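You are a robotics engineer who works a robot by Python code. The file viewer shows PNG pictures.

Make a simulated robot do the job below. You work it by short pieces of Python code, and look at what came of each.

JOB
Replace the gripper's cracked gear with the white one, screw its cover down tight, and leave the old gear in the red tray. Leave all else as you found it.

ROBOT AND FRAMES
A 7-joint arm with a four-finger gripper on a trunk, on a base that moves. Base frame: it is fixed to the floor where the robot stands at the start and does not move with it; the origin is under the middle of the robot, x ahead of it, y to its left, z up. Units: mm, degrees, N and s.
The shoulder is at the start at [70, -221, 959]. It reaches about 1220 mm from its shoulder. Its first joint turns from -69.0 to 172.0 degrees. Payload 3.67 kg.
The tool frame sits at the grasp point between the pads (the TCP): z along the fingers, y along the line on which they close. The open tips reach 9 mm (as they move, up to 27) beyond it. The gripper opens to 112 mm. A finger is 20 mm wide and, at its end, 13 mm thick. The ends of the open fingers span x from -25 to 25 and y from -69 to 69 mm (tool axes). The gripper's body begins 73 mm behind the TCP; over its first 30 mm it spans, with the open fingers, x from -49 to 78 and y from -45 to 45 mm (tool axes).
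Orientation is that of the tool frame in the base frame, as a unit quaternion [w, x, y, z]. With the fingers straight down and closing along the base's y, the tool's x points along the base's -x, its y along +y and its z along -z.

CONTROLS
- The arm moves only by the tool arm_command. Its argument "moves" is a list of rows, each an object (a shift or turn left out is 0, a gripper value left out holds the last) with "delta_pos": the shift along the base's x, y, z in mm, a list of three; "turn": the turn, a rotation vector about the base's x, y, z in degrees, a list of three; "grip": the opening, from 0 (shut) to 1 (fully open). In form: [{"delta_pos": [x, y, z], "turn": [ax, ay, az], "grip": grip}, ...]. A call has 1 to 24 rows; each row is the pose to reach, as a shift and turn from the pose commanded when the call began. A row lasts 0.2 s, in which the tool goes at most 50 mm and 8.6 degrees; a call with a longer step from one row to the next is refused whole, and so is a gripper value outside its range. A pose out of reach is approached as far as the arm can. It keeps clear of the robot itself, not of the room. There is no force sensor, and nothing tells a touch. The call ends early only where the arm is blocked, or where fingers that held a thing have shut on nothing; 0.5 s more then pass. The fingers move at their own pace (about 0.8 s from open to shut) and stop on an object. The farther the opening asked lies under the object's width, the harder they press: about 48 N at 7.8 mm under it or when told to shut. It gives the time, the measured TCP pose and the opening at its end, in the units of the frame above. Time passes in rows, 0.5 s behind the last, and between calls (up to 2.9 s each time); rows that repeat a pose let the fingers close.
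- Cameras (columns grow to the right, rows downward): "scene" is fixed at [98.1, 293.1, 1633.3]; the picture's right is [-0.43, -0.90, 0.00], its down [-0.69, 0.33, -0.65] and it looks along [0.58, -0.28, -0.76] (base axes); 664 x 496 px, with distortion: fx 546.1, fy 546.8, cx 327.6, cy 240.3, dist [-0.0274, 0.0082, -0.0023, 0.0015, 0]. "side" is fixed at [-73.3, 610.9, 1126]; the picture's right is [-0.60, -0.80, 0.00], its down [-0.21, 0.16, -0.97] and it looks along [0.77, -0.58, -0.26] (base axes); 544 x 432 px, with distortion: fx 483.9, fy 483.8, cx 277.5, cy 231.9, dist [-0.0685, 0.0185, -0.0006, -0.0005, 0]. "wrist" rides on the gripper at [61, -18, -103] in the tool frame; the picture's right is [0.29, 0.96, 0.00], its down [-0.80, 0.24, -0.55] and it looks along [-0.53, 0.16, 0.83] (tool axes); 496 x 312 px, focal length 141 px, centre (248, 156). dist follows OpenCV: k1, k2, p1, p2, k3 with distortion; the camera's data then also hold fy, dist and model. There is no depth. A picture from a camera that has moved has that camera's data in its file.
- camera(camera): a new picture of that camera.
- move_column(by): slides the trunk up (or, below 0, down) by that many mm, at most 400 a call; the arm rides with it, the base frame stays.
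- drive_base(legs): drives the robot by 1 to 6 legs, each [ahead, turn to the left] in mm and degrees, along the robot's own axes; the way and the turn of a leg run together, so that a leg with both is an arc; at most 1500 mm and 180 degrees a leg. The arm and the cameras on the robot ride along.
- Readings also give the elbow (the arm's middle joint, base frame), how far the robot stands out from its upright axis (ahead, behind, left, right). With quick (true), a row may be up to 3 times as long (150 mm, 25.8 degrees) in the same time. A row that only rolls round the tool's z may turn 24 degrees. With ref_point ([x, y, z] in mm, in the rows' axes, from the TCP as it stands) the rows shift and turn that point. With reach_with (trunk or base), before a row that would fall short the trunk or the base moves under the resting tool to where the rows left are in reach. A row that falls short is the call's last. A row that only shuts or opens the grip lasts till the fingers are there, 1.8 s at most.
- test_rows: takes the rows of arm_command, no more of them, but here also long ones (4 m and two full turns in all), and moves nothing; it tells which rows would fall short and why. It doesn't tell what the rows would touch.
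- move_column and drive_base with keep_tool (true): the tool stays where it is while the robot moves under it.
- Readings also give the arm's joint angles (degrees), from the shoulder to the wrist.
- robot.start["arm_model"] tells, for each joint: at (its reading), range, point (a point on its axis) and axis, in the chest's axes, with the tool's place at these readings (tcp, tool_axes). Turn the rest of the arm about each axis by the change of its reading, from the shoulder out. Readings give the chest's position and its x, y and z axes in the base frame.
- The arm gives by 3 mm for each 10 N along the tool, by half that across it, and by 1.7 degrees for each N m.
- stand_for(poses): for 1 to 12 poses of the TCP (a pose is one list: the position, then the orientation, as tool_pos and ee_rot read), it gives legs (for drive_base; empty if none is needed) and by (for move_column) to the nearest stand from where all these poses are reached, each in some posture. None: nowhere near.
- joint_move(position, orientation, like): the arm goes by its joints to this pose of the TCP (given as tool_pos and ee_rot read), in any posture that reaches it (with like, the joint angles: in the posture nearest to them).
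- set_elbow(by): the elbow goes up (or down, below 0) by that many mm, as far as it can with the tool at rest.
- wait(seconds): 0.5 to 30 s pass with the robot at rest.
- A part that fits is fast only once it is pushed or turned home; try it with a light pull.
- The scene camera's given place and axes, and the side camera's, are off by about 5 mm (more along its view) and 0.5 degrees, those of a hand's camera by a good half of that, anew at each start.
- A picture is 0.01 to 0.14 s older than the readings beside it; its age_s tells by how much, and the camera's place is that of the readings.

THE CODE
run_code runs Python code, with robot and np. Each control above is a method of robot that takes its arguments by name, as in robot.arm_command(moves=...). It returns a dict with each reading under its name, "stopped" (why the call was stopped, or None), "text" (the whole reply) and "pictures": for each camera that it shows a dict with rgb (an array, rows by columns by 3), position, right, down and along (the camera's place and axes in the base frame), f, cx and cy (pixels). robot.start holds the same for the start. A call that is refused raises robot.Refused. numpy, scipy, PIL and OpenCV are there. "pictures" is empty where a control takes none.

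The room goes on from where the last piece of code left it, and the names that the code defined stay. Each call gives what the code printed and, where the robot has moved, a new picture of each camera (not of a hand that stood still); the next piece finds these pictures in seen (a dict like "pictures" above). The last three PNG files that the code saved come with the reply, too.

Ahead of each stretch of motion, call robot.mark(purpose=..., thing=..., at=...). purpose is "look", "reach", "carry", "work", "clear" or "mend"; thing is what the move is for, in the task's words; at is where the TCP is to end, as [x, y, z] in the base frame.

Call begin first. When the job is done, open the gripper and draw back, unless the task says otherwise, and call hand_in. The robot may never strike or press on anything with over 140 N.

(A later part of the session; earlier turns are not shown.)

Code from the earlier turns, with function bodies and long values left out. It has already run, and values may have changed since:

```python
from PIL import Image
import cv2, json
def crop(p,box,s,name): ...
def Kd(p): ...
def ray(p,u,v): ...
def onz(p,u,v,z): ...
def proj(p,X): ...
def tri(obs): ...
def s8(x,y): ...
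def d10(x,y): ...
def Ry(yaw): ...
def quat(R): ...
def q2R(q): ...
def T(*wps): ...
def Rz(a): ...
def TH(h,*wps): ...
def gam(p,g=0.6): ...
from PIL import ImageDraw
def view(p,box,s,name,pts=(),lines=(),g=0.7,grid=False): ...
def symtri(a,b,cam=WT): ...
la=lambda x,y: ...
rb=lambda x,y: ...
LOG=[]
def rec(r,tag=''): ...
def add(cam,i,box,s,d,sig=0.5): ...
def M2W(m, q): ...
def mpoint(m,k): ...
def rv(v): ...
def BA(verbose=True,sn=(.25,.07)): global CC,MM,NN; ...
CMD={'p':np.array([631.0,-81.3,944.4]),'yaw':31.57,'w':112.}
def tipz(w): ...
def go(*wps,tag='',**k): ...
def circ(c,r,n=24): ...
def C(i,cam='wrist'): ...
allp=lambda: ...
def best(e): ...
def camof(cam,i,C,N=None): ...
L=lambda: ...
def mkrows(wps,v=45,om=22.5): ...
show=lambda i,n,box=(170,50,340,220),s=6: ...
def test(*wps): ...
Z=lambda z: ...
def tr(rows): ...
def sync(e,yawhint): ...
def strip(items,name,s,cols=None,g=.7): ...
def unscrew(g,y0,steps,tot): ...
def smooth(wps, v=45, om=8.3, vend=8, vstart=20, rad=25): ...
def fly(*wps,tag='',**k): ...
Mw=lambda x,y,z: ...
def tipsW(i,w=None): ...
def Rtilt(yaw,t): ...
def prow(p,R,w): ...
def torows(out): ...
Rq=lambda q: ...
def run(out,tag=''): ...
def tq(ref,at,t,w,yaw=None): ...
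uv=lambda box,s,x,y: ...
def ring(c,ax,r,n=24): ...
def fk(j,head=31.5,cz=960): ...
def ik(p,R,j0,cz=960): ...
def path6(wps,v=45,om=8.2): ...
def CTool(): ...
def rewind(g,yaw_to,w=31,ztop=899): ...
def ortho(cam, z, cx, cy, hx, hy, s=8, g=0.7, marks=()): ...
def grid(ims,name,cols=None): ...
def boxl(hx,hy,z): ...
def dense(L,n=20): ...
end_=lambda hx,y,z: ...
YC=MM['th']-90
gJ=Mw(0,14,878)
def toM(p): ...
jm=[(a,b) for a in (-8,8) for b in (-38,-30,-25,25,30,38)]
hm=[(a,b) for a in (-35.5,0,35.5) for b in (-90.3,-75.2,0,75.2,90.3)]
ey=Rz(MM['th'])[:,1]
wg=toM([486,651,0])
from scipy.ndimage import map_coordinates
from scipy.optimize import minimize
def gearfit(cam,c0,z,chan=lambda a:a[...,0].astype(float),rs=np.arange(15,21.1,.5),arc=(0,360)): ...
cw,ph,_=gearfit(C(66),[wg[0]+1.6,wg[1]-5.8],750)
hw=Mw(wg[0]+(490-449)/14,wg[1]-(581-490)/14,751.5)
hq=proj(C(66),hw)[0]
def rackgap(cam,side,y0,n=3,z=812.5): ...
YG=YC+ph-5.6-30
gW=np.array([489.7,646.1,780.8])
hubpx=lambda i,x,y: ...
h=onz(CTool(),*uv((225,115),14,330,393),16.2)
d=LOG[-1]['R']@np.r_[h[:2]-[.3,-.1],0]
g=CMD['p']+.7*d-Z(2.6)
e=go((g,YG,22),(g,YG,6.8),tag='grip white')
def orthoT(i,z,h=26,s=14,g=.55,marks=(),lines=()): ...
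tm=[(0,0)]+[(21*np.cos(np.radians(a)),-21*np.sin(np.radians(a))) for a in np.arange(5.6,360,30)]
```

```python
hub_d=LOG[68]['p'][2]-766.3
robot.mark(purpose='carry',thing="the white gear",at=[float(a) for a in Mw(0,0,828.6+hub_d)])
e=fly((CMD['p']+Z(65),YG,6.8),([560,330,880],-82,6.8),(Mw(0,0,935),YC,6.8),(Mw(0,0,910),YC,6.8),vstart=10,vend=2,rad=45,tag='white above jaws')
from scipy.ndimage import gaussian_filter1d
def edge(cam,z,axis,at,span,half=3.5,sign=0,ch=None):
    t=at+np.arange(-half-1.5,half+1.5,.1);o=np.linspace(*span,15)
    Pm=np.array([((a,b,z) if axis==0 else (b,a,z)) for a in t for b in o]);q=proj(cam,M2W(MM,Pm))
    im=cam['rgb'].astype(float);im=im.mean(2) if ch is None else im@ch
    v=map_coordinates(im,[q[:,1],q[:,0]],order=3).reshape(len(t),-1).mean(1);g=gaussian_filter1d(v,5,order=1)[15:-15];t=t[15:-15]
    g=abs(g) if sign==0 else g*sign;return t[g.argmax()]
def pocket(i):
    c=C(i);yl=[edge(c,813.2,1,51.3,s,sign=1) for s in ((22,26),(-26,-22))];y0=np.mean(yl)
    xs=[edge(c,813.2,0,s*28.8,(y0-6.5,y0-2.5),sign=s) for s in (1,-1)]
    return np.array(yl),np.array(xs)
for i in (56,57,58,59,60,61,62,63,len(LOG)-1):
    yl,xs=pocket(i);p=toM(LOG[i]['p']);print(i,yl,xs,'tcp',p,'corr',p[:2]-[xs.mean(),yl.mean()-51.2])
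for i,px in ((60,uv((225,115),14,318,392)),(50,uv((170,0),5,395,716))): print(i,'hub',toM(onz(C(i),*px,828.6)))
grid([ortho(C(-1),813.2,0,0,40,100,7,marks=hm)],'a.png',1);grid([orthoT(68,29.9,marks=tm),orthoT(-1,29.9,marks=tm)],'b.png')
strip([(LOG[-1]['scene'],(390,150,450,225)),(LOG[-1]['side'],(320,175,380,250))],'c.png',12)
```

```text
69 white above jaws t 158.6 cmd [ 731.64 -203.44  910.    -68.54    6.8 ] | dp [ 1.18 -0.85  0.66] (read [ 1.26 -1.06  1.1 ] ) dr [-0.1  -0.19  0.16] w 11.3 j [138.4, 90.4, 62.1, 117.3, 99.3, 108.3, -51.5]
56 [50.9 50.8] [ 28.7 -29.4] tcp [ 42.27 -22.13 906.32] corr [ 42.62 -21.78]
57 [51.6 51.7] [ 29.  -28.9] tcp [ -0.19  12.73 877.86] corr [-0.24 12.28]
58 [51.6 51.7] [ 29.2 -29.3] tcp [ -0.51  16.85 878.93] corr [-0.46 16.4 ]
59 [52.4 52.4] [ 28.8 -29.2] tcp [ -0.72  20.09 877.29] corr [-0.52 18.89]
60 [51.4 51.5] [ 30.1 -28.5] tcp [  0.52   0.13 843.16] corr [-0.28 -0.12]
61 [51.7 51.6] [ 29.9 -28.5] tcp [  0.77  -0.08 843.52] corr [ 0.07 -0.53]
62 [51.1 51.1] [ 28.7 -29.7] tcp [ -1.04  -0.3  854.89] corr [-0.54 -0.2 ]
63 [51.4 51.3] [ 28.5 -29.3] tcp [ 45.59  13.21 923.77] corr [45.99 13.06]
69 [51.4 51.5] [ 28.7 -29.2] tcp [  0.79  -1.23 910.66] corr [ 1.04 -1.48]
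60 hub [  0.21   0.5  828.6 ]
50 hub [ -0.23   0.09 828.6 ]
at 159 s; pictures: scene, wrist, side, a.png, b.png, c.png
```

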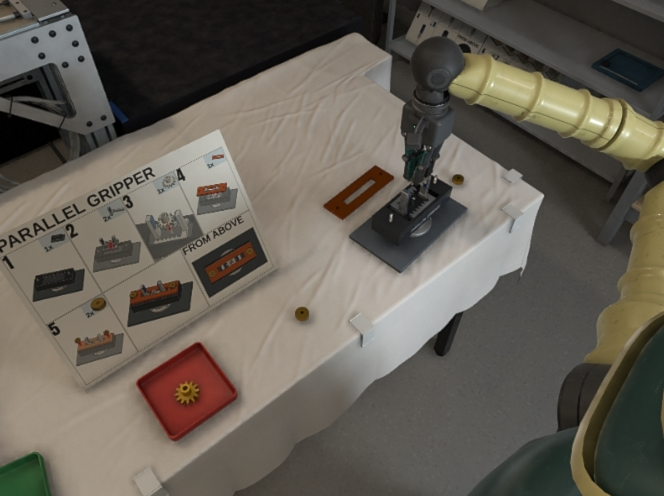

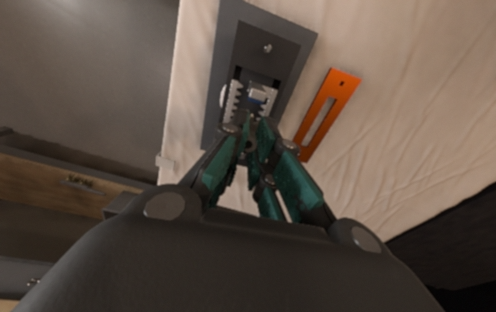

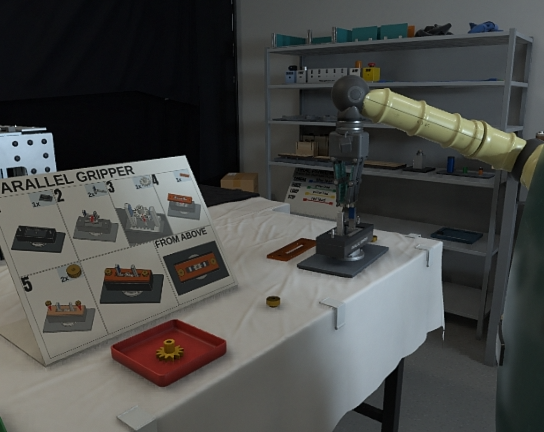

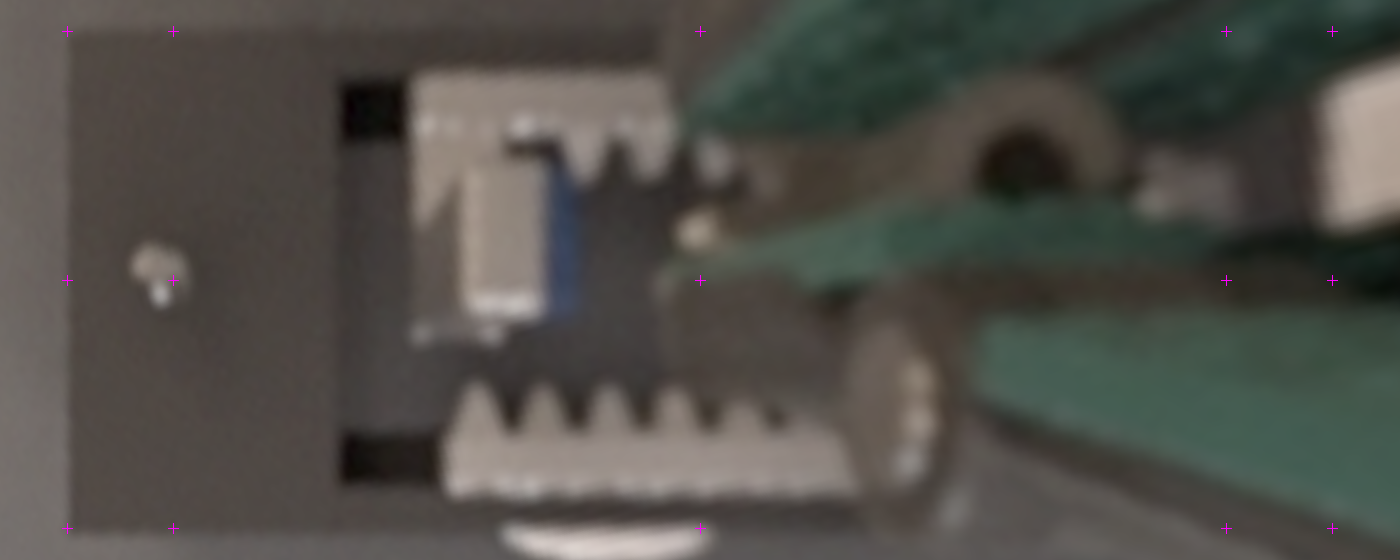

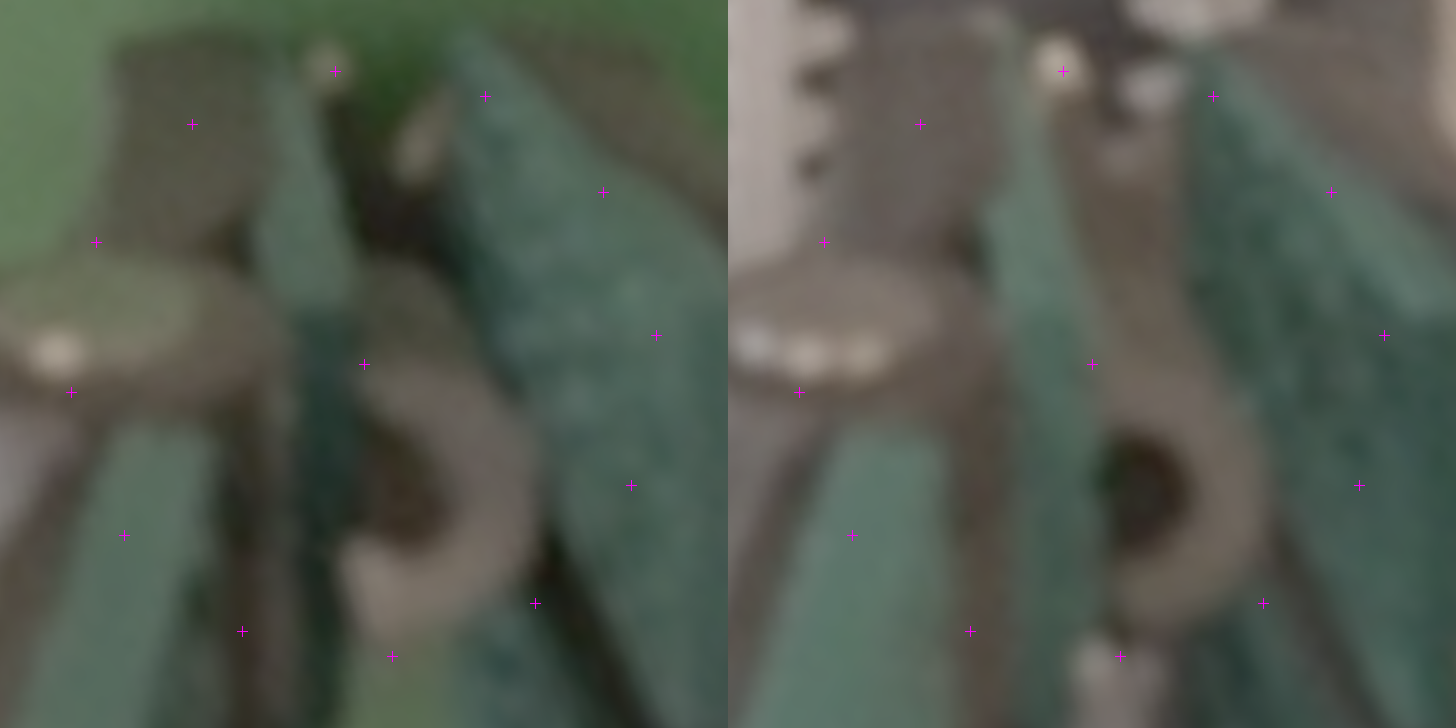

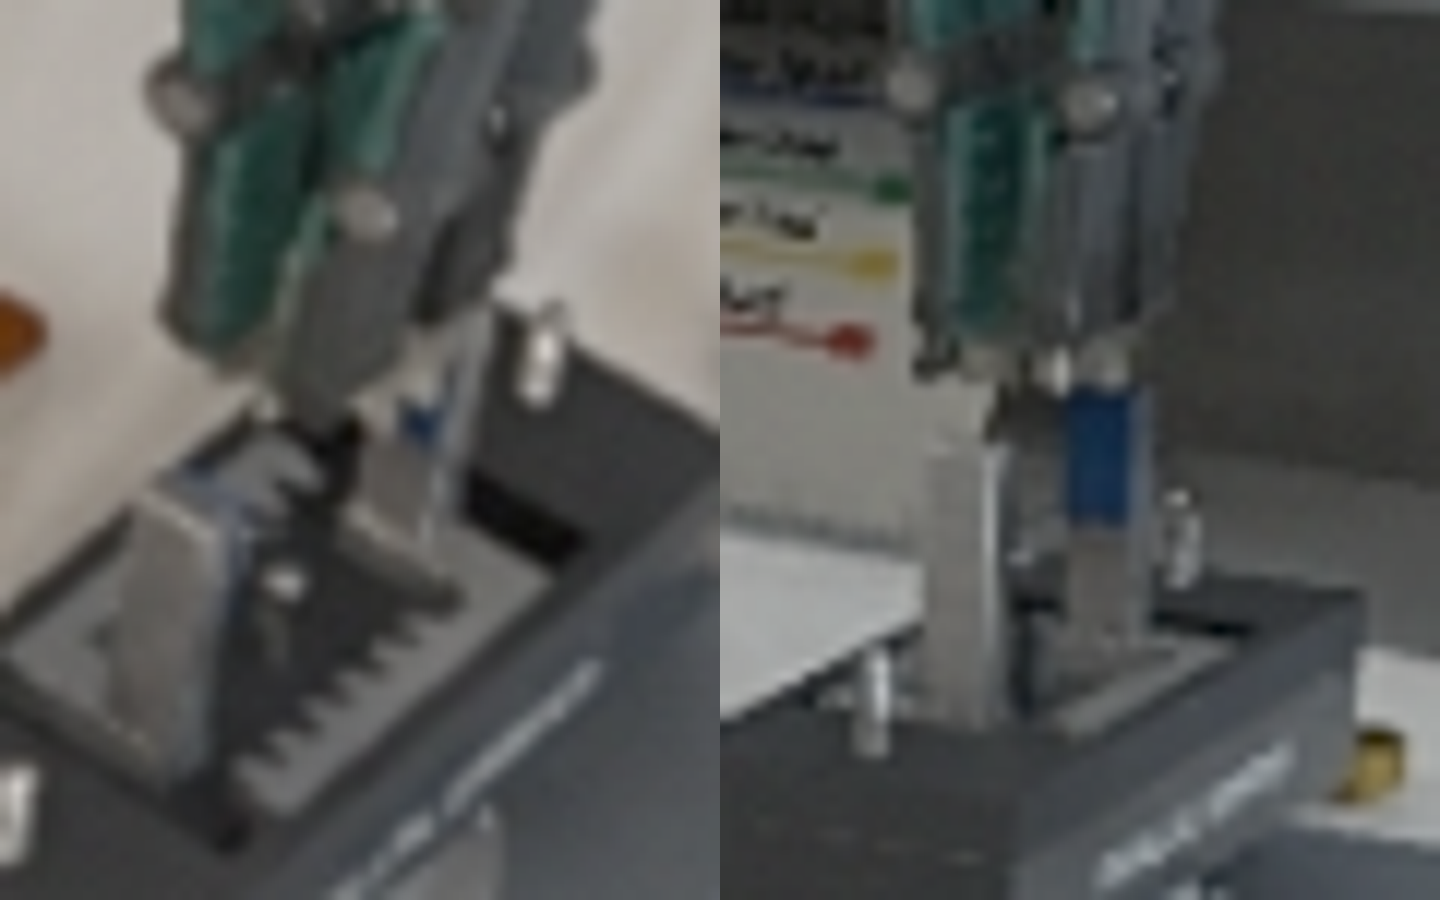

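```python
def corr(i):
    yl,xs=pocket(i);p=toM(LOG[i]['p']);c=p[:2]-[xs.mean(),yl.mean()-51.2];print('   pocket',yl,xs,'tcp',p,'corr',c);return c
e=go((Mw(-.5,.8,899),YC,6.8),(Mw(-.5,.8,873),YC,6.8,10),(Mw(-.5,.8,868),YC,6.8,3),tag='white above axle');corr(-1)
strip([(LOG[-1]['scene'],(390,160,450,225)),(LOG[-1]['side'],(320,185,380,250))],'a.png',12)
print('axle top',tri([(C(69,'scene'),*uv((390,150),12,282,578)),(C(63,'side'),*uv((305,175),11,1226-770,568)),(C(63),*proj(C(63),Mw(-2.2,-3.2,813.2))[0])]))
```

```text
70 white above axle t 160.0 cmd [ 730.88 -202.88  868.    -68.54    6.8 ] | dp [ 0.68  0.31 -2.32] (read [ 1.52  0.78 -2.  ] ) dr [-0.09 -0.11  0.19] w 11.3 j [136.4, 92.1, 59.6, 119.2, 96.5, 104.8, -51.6]
   pocket [51.6 51.6] [ 29.5 -28.4] tcp [  0.24   0.84 865.68] corr [-0.31  0.44]
axle top (array([ 731.1, -202.7,  823.2]), [np.float64(0.5), np.float64(0.2), np.float64(0.7)])
at 160 s; pictures: scene, wrist, side, a.png
```

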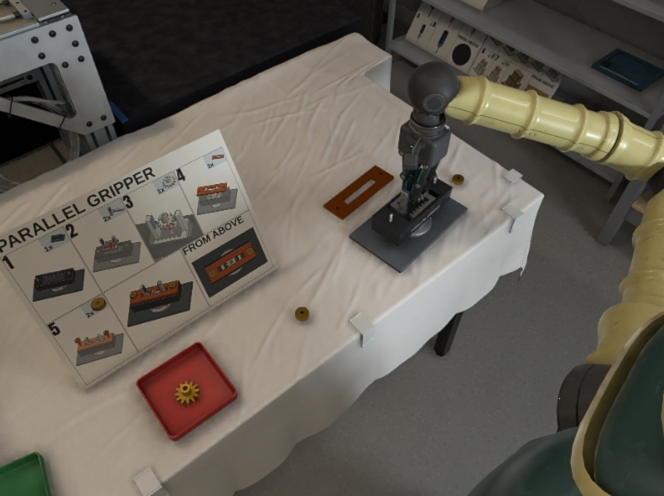

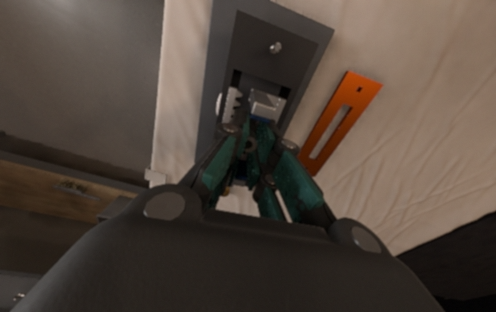

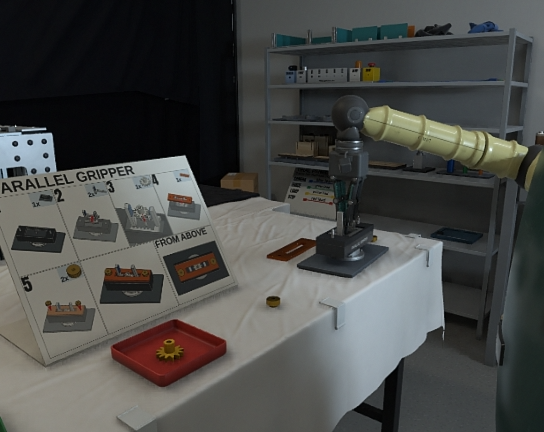

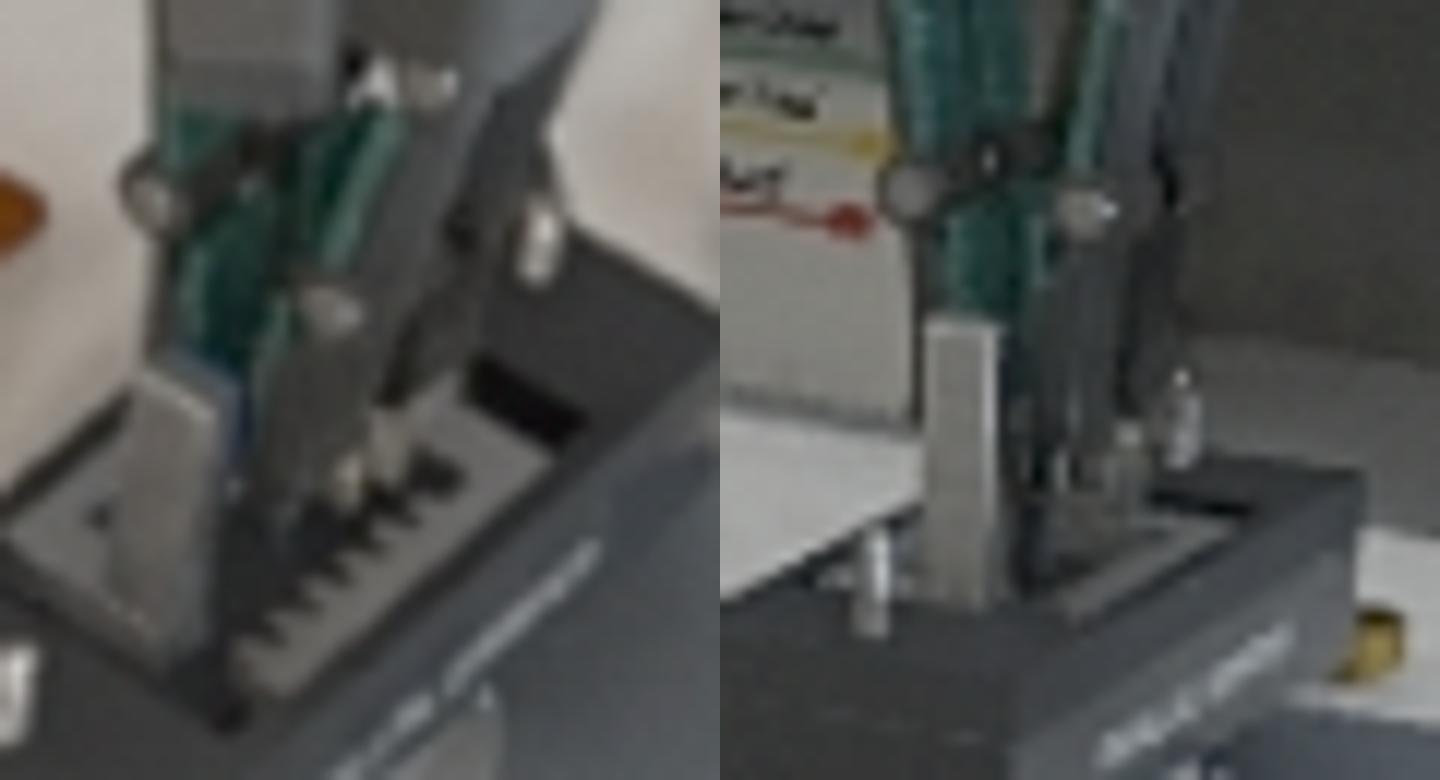

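```python
e=go((Mw(-.45,.25,866),YC,6.8),(Mw(-.45,.25,856.5),YC,6.8,2.5),tag='white on axle');corr(-1)
strip([(LOG[-1]['scene'],(390,160,450,225)),(LOG[-1]['side'],(320,185,380,250))],'a.png',12)
grid([orthoT(-2,29.9,marks=tm),orthoT(-1,29.9,marks=tm)],'b.png')
```

```text
71 white on axle t 161.3 cmd [ 731.13 -203.37  856.5   -68.54    6.8 ] | dp [ 0.3   0.05 -2.66] (read [ 0.27  0.77 -2.2 ] ) dr [-0.09 -0.13  0.2 ] w 11.3 j [135.9, 92.5, 58.9, 119.4, 95.6, 103.8, -51.9]
   pocket [52.  51.9] [ 28.7 -29.4] tcp [ -0.15   0.18 853.84] corr [ 0.2  -0.57]
at 161 s; pictures: scene, wrist, side, a.png, b.png
```

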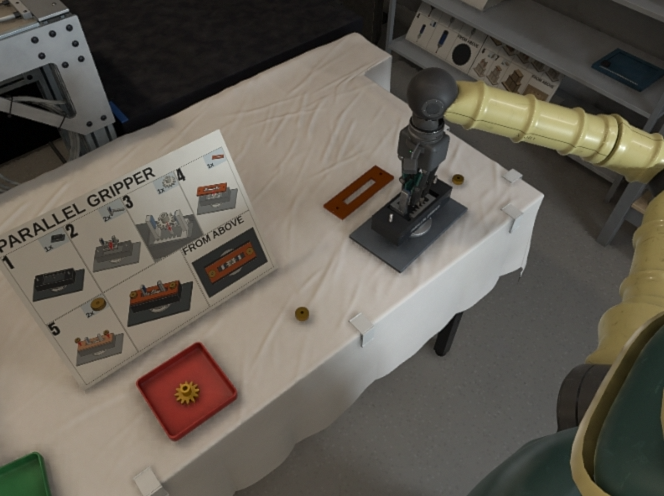

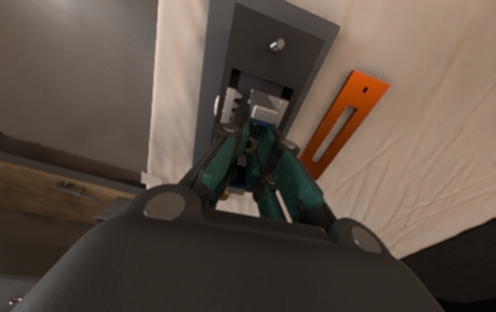

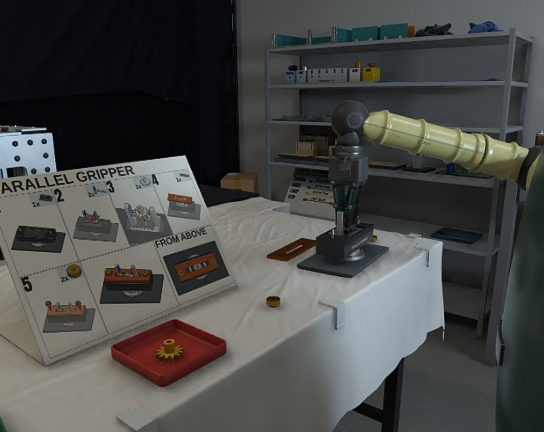

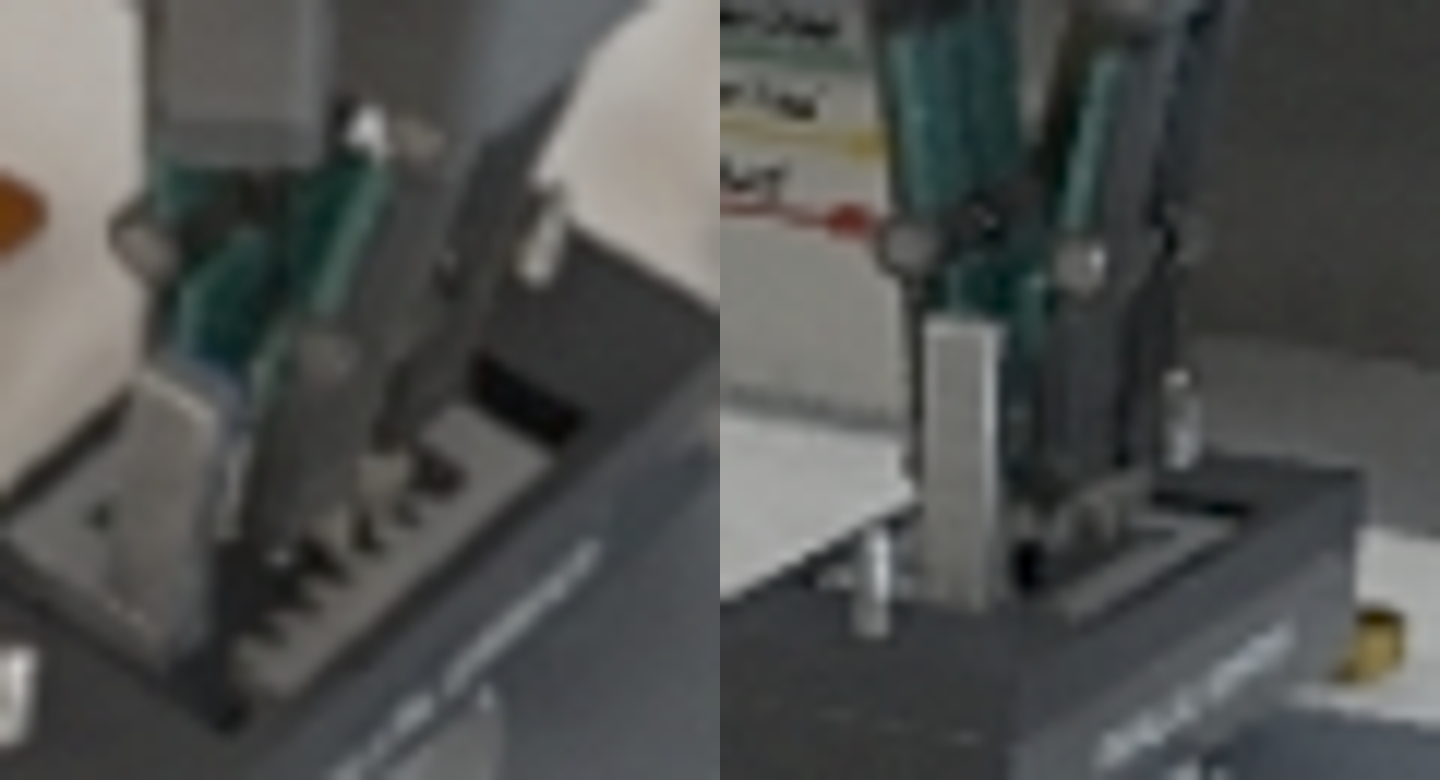

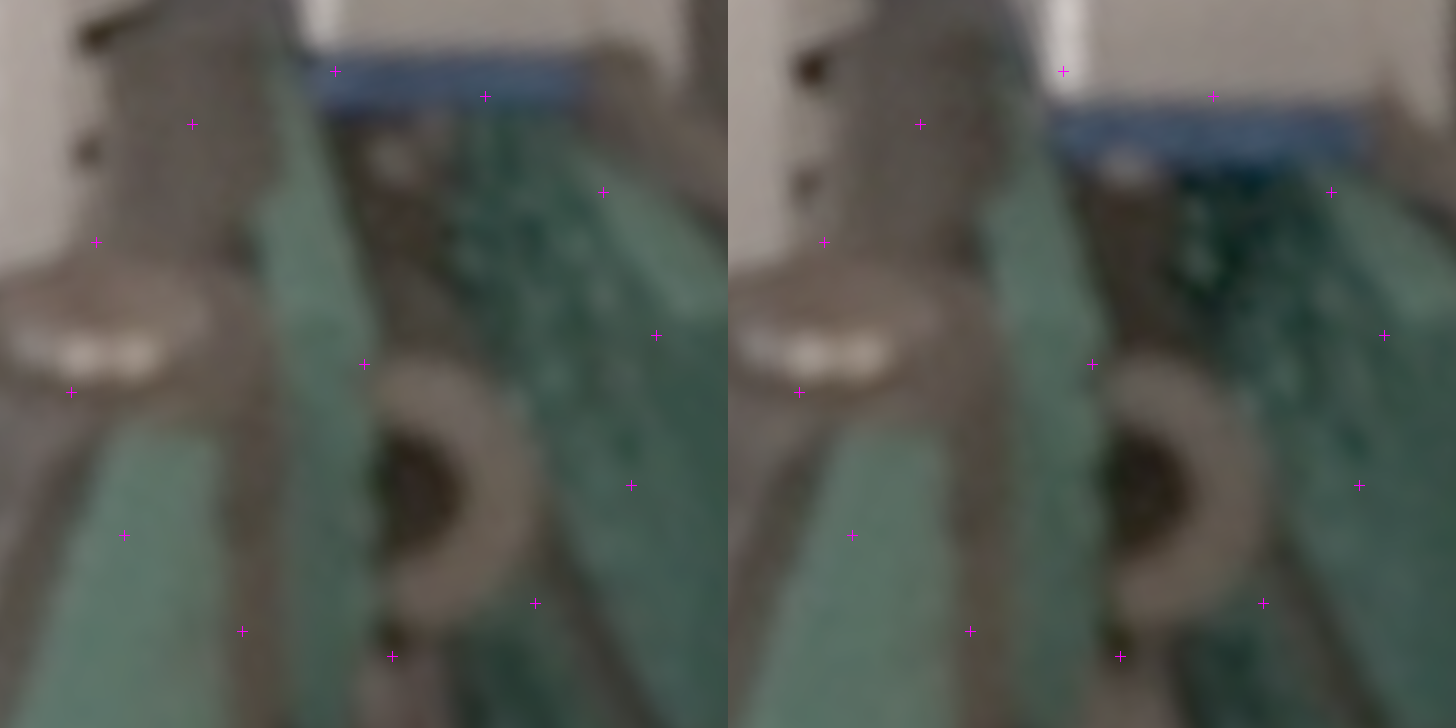

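```python
e=go((Mw(-.55,.7,853.5),YC-.3,6.8),(Mw(-.55,.7,844.3),YC-.3,6.8,2.4),tag='white meshed');corr(-1)
strip([(LOG[-1]['scene'],(390,160,450,225)),(LOG[-1]['side'],(320,185,380,250))],'a.png',12)
grid([orthoT(-2,29.9,marks=tm),orthoT(-1,29.9,marks=tm)],'b.png')
```

```text
72 white meshed t 162.6 cmd [ 730.87 -202.99  844.3   -68.84    6.8 ] | dp [ 0.21 -1.31 -1.17] (read [ 0.23 -0.91 -1.  ] ) dr [-0.14 -0.07 -0.05] w 11.3 j [135.4, 92.8, 58.3, 119.8, 94.9, 102.9, -51.4]
   pocket [50.6 50.5] [ 28.1 -29.9] tcp [ -0.84  -0.6  843.13] corr [0.06 0.05]
at 163 s; pictures: scene, wrist, side, a.png, b.png
```

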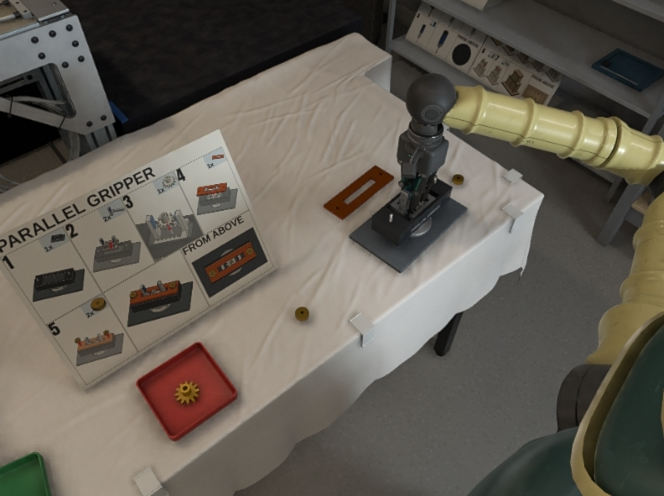

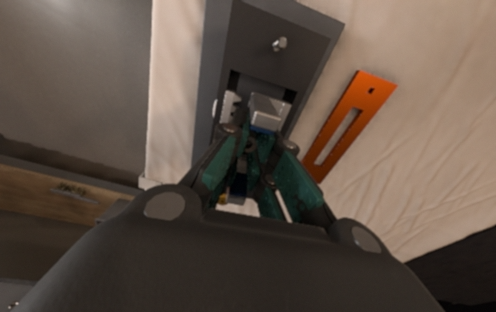

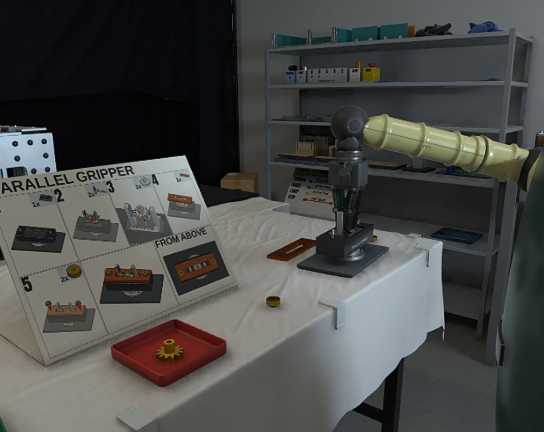

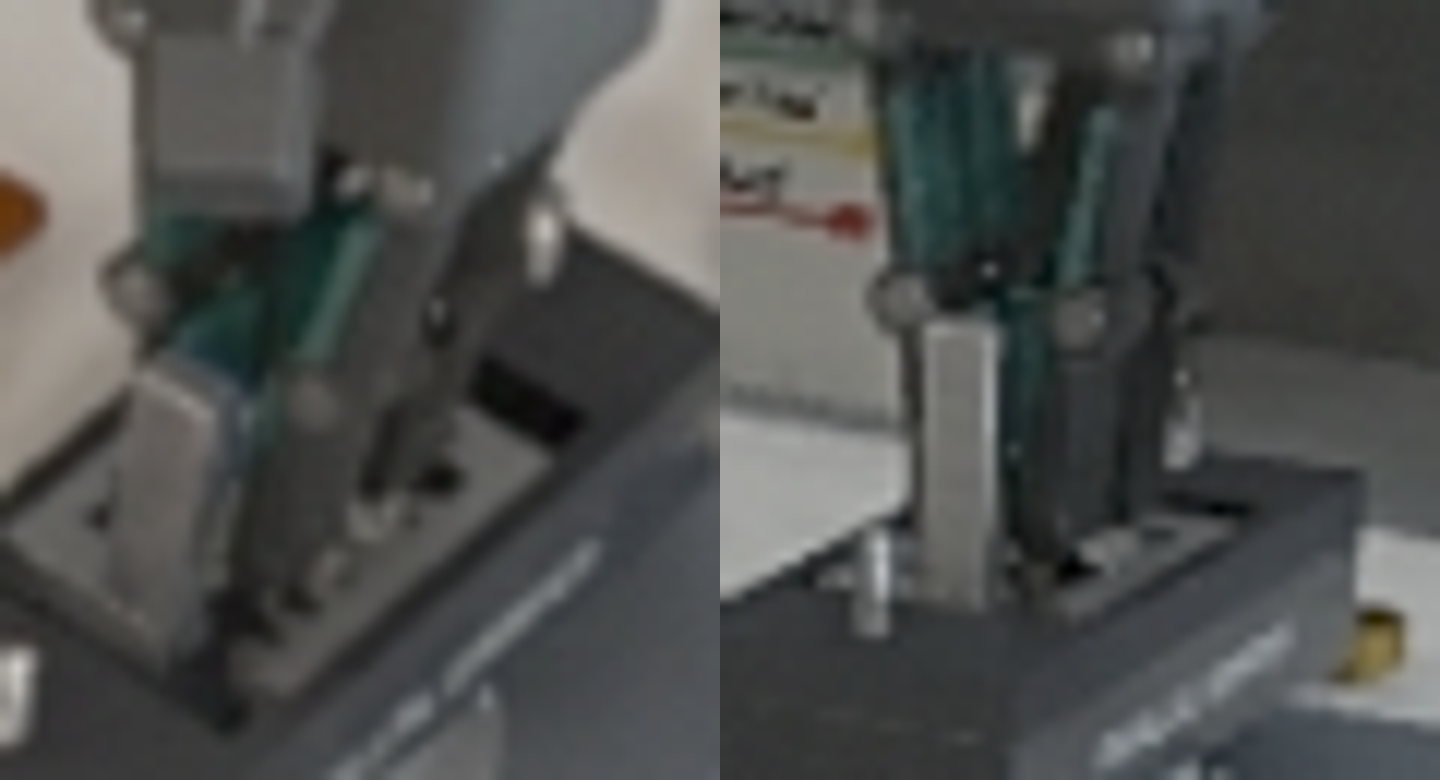

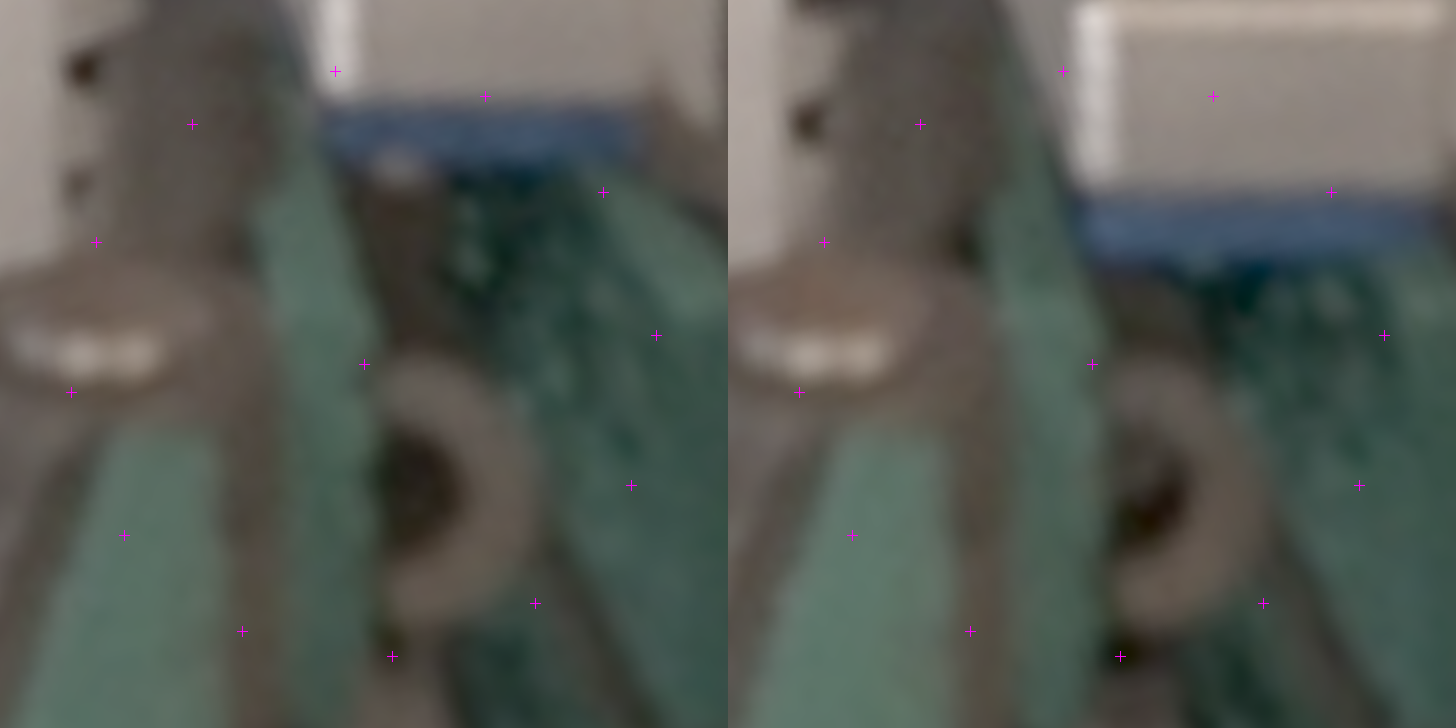

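```python
robot.mark(purpose='work',thing="the white gear",at=[float(a) for a in Mw(0,0,842)])
pz=Mw(-.55,.7,842.0)
e=go((pz,YC-.3,6.8),tag='pressed')
assert e['p'][2]<844.2
robot.mark(purpose='clear',thing="the white gear",at=[float(a) for a in gJ+5*ey])
run(mkrows([(pz+Z(1),YC,6.8),(pz+Z(1),YC,28),(Mw(-.2,3,857),YC,28),(Mw(-.2,15,873),YC,28),(Mw(-.2,19,878),YC,28)]),'at jaw L');corr(-1)
def racks(i):
    c=C(i);yl,xs=pocket(i);o=yl.mean()-51.2
    print('   left jaw base',edge(c,812.5,1,39,(23,28),half=6,sign=-1)-o,'right rack end',edge(c,812.5,1,39,(-28,-23),half=6,sign=-1)-o)
for i in (56,60,63,-1): racks(i)
grid([ortho(C(-1),813.2,0,0,40,100,7,marks=hm)],'a.png',1)
```

```text
73 pressed t 163.1 cmd [ 730.87 -202.99  842.    -68.84    6.8 ] | dp [-0.28  0.35  0.05] (read [0.03 0.09 1.1 ] ) dr [-0.12 -0.15 -0.08] w 11.3 j [135.3, 93.0, 58.2, 119.9, 94.7, 102.7, -51.4]
74 at jaw L t 164.6 cmd [ 724.5  -185.83  878.    -68.54   28.  ] | dp [-0.18 -0.06 -0.54] (read [-0.4  -0.67 -0.7 ] ) dr [-0.1  -0.19  0.17] w 27.6 j [137.0, 90.3, 59.6, 119.9, 98.1, 104.5, -49.4]
   pocket [51.3 51.2] [ 28.7 -29.4] tcp [ -0.39  19.01 877.46] corr [-0.04 18.96]
   left jaw base 37.650000000000006 right rack end 39.74999999999999
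   left jaw base 40.949999999999996 right rack end 36.45000000000001
   left jaw base 40.94999999999999 right rack end 36.25000000000001
   left jaw base 40.649999999999984 right rack end 35.95
at 165 s; pictures: scene, wrist, side, a.png
```

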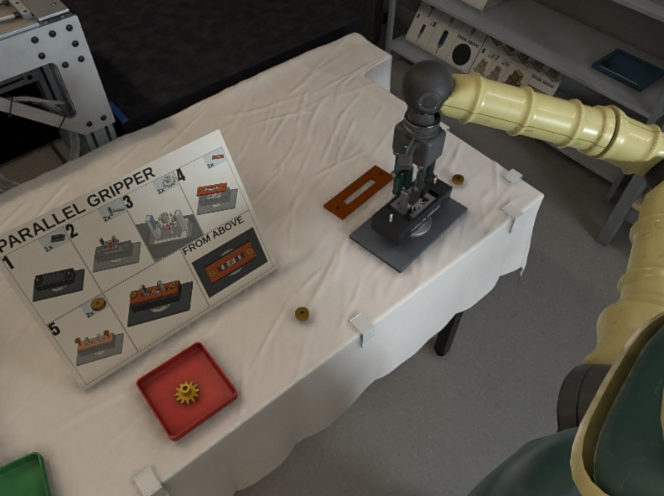

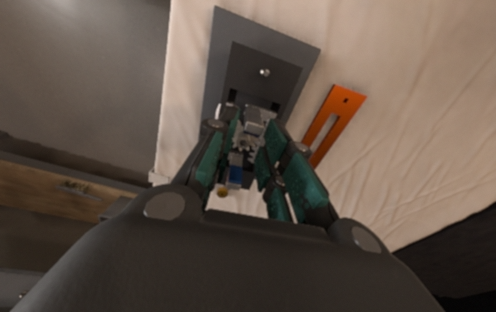

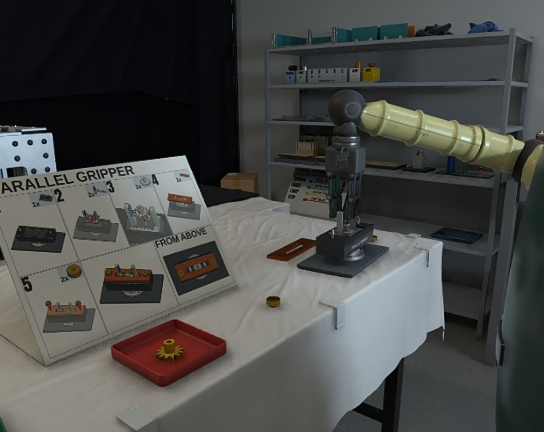

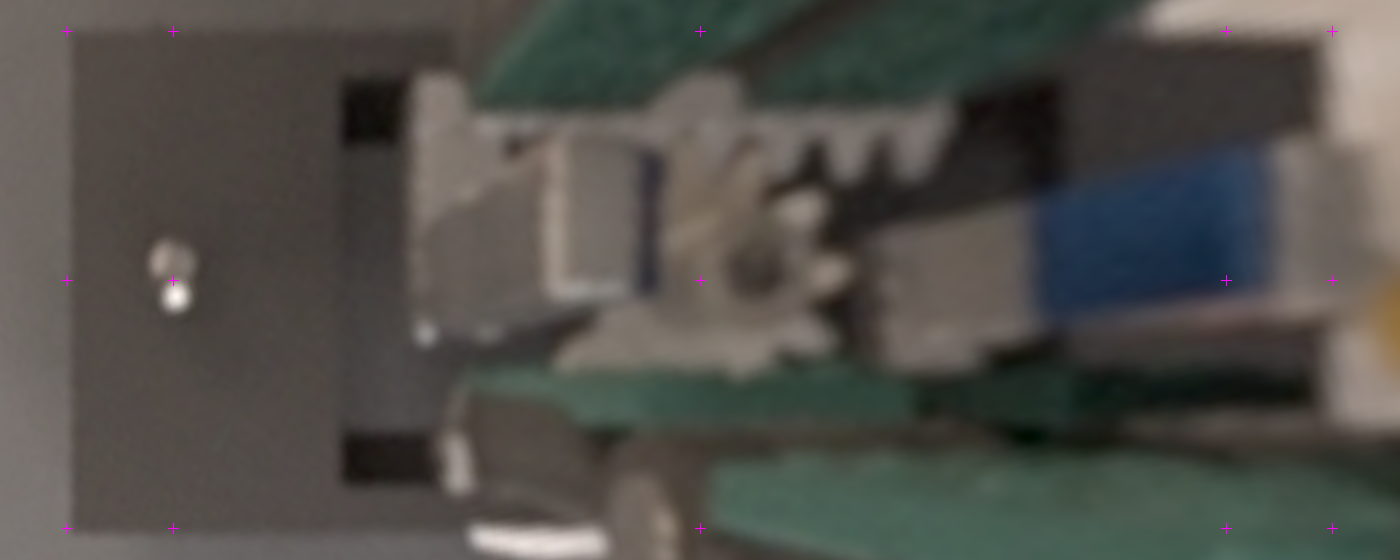

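```python
robot.mark(purpose='work',thing="the gripper's left jaw",at=[float(a) for a in Mw(0,12.5,878)])
e=go((CMD['p'].copy(),YC,13),(Mw(-.2,12.7,878),YC,13,2.2),tag='jaw slid in');corr(-1);racks(-1)
grid([ortho(C(-1),813.2,0,0,40,100,7,marks=hm)],'a.png',1);grid([ortho(C(i),866.5,0,0,14,45,15,marks=jm) for i in (-2,-1)],'b.png',1)
```

```text
75 jaw slid in t 166.0 cmd [ 726.81 -191.69  878.    -68.54   13.  ] | dp [0.69 0.71 0.63] (read [ 1.79 -0.21  1.  ] ) dr [ 0.02 -0.11  0.16] w 16.0 j [137.2, 90.8, 59.7, 119.4, 97.9, 104.9, -50.2]
   pocket [51.7 51.7] [ 29.7 -28.7] tcp [  0.7   13.11 878.63] corr [ 0.2  12.61]
   left jaw base 35.100000000000016 right rack end 37.900000000000006
at 166 s; pictures: scene, wrist, side, a.png, b.png
```

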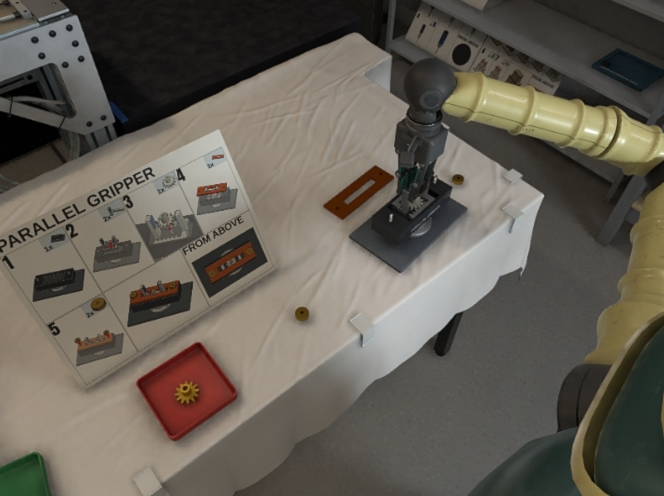

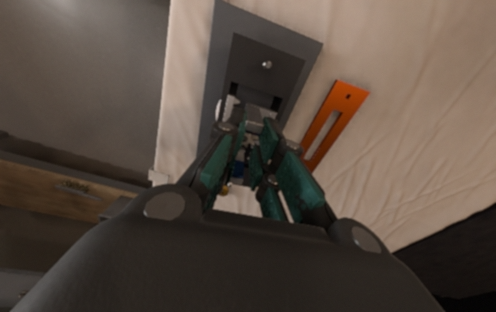

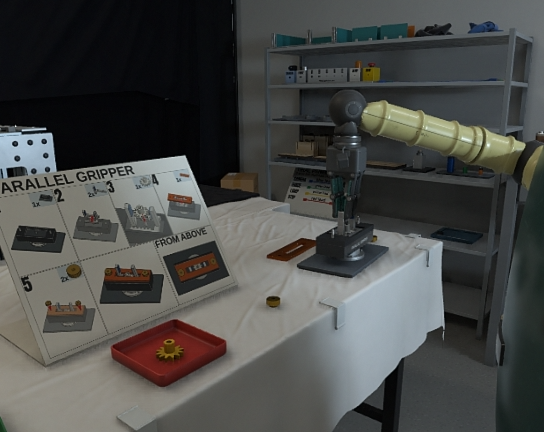

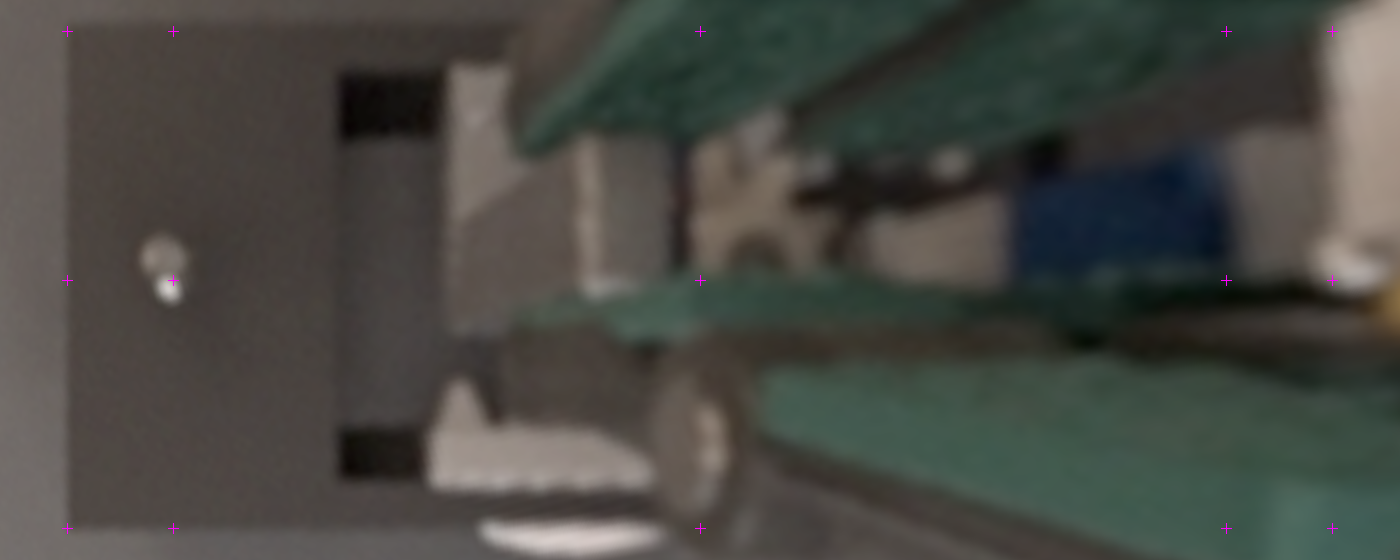

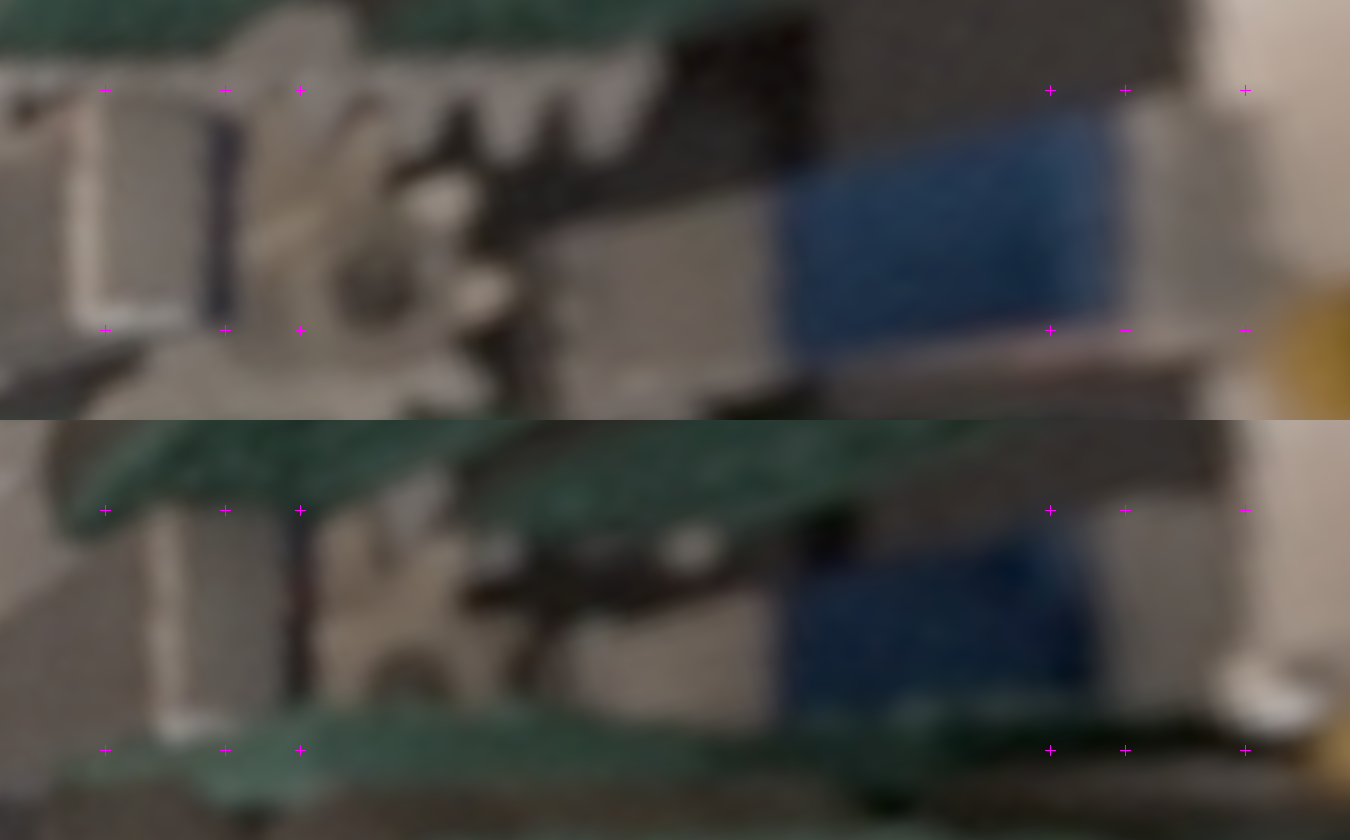

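```python
robot.mark(purpose='clear',thing="the gripper's left jaw",at=[float(a) for a in Mw(0,12.7,905)])
go((CMD['p'].copy(),YC,30),tag='release jaw')
gP=np.r_[LOG[55]['p'][:2],765.2]
robot.mark(purpose='reach',thing="the gripper's cover",at=[float(a) for a in gP])
e=fly((Mw(0,12,910),YC,32),(Mw(46,4,910),YC,36),vstart=12,vend=8,rad=12,tag='over mesh')
grid([ortho(C(i),812.5,0,0,36,60,11,marks=hm) for i in (56,-1)],'a.png',1)
strip([(LOG[i]['side'],(325,205,370,245)) for i in (56,-1)],'b.png',16)
e=fly((np.r_[gP[:2],908],YC,68),(gP+Z(4),YC,68),vstart=20,vend=2,rad=35,tag='around cover')
cm2=[(a+142,b) for a in (-29,0,29) for b in (-90,-75,0,75,90)]
grid([ortho(C(i),747.6,142,0,40,100,6,marks=cm2) for i in (54,55,-1)],'c.png',1);print(toM(LOG[54]['p']),toM(LOG[55]['p']),toM(e['p']))
```

```text
76 release jaw t 166.6 cmd [ 726.81 -191.69  878.    -68.54   30.  ] | dp [ 0.82 -0.33 -0.04] (read [ 0.69 -0.51  0.  ] ) dr [ 0.04  0.06 -0.  ] w 29.5 j [137.1, 90.8, 59.7, 119.3, 97.9, 104.9, -50.2]
77 over mesh t 167.9 cmd [ 772.99 -182.89  910.    -68.54   36.  ] | dp [ 0.33 -0.62 -0.53] (read [ 1.41 -0.51  0.1 ] ) dr [0.16 0.03 0.03] w 34.2 j [137.4, 85.4, 59.6, 112.0, 99.8, 104.2, -53.1]
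78 around cover t 169.9 cmd [ 864.24 -151.51  769.2   -68.54   68.  ] | dp [-0.1   0.78  0.21] (read [0.96 0.91 1.2 ] ) dr [ 0.06 -0.24  0.23] w 67.3 j [123.3, 77.7, 54.2, 101.8, 95.8, 85.5, -58.3]
[142.74   0.41 765.39] [142.41  -0.18 764.56] [142.6    0.58 769.41]
at 170 s; pictures: scene, wrist, side, a.png, b.png, c.png
```

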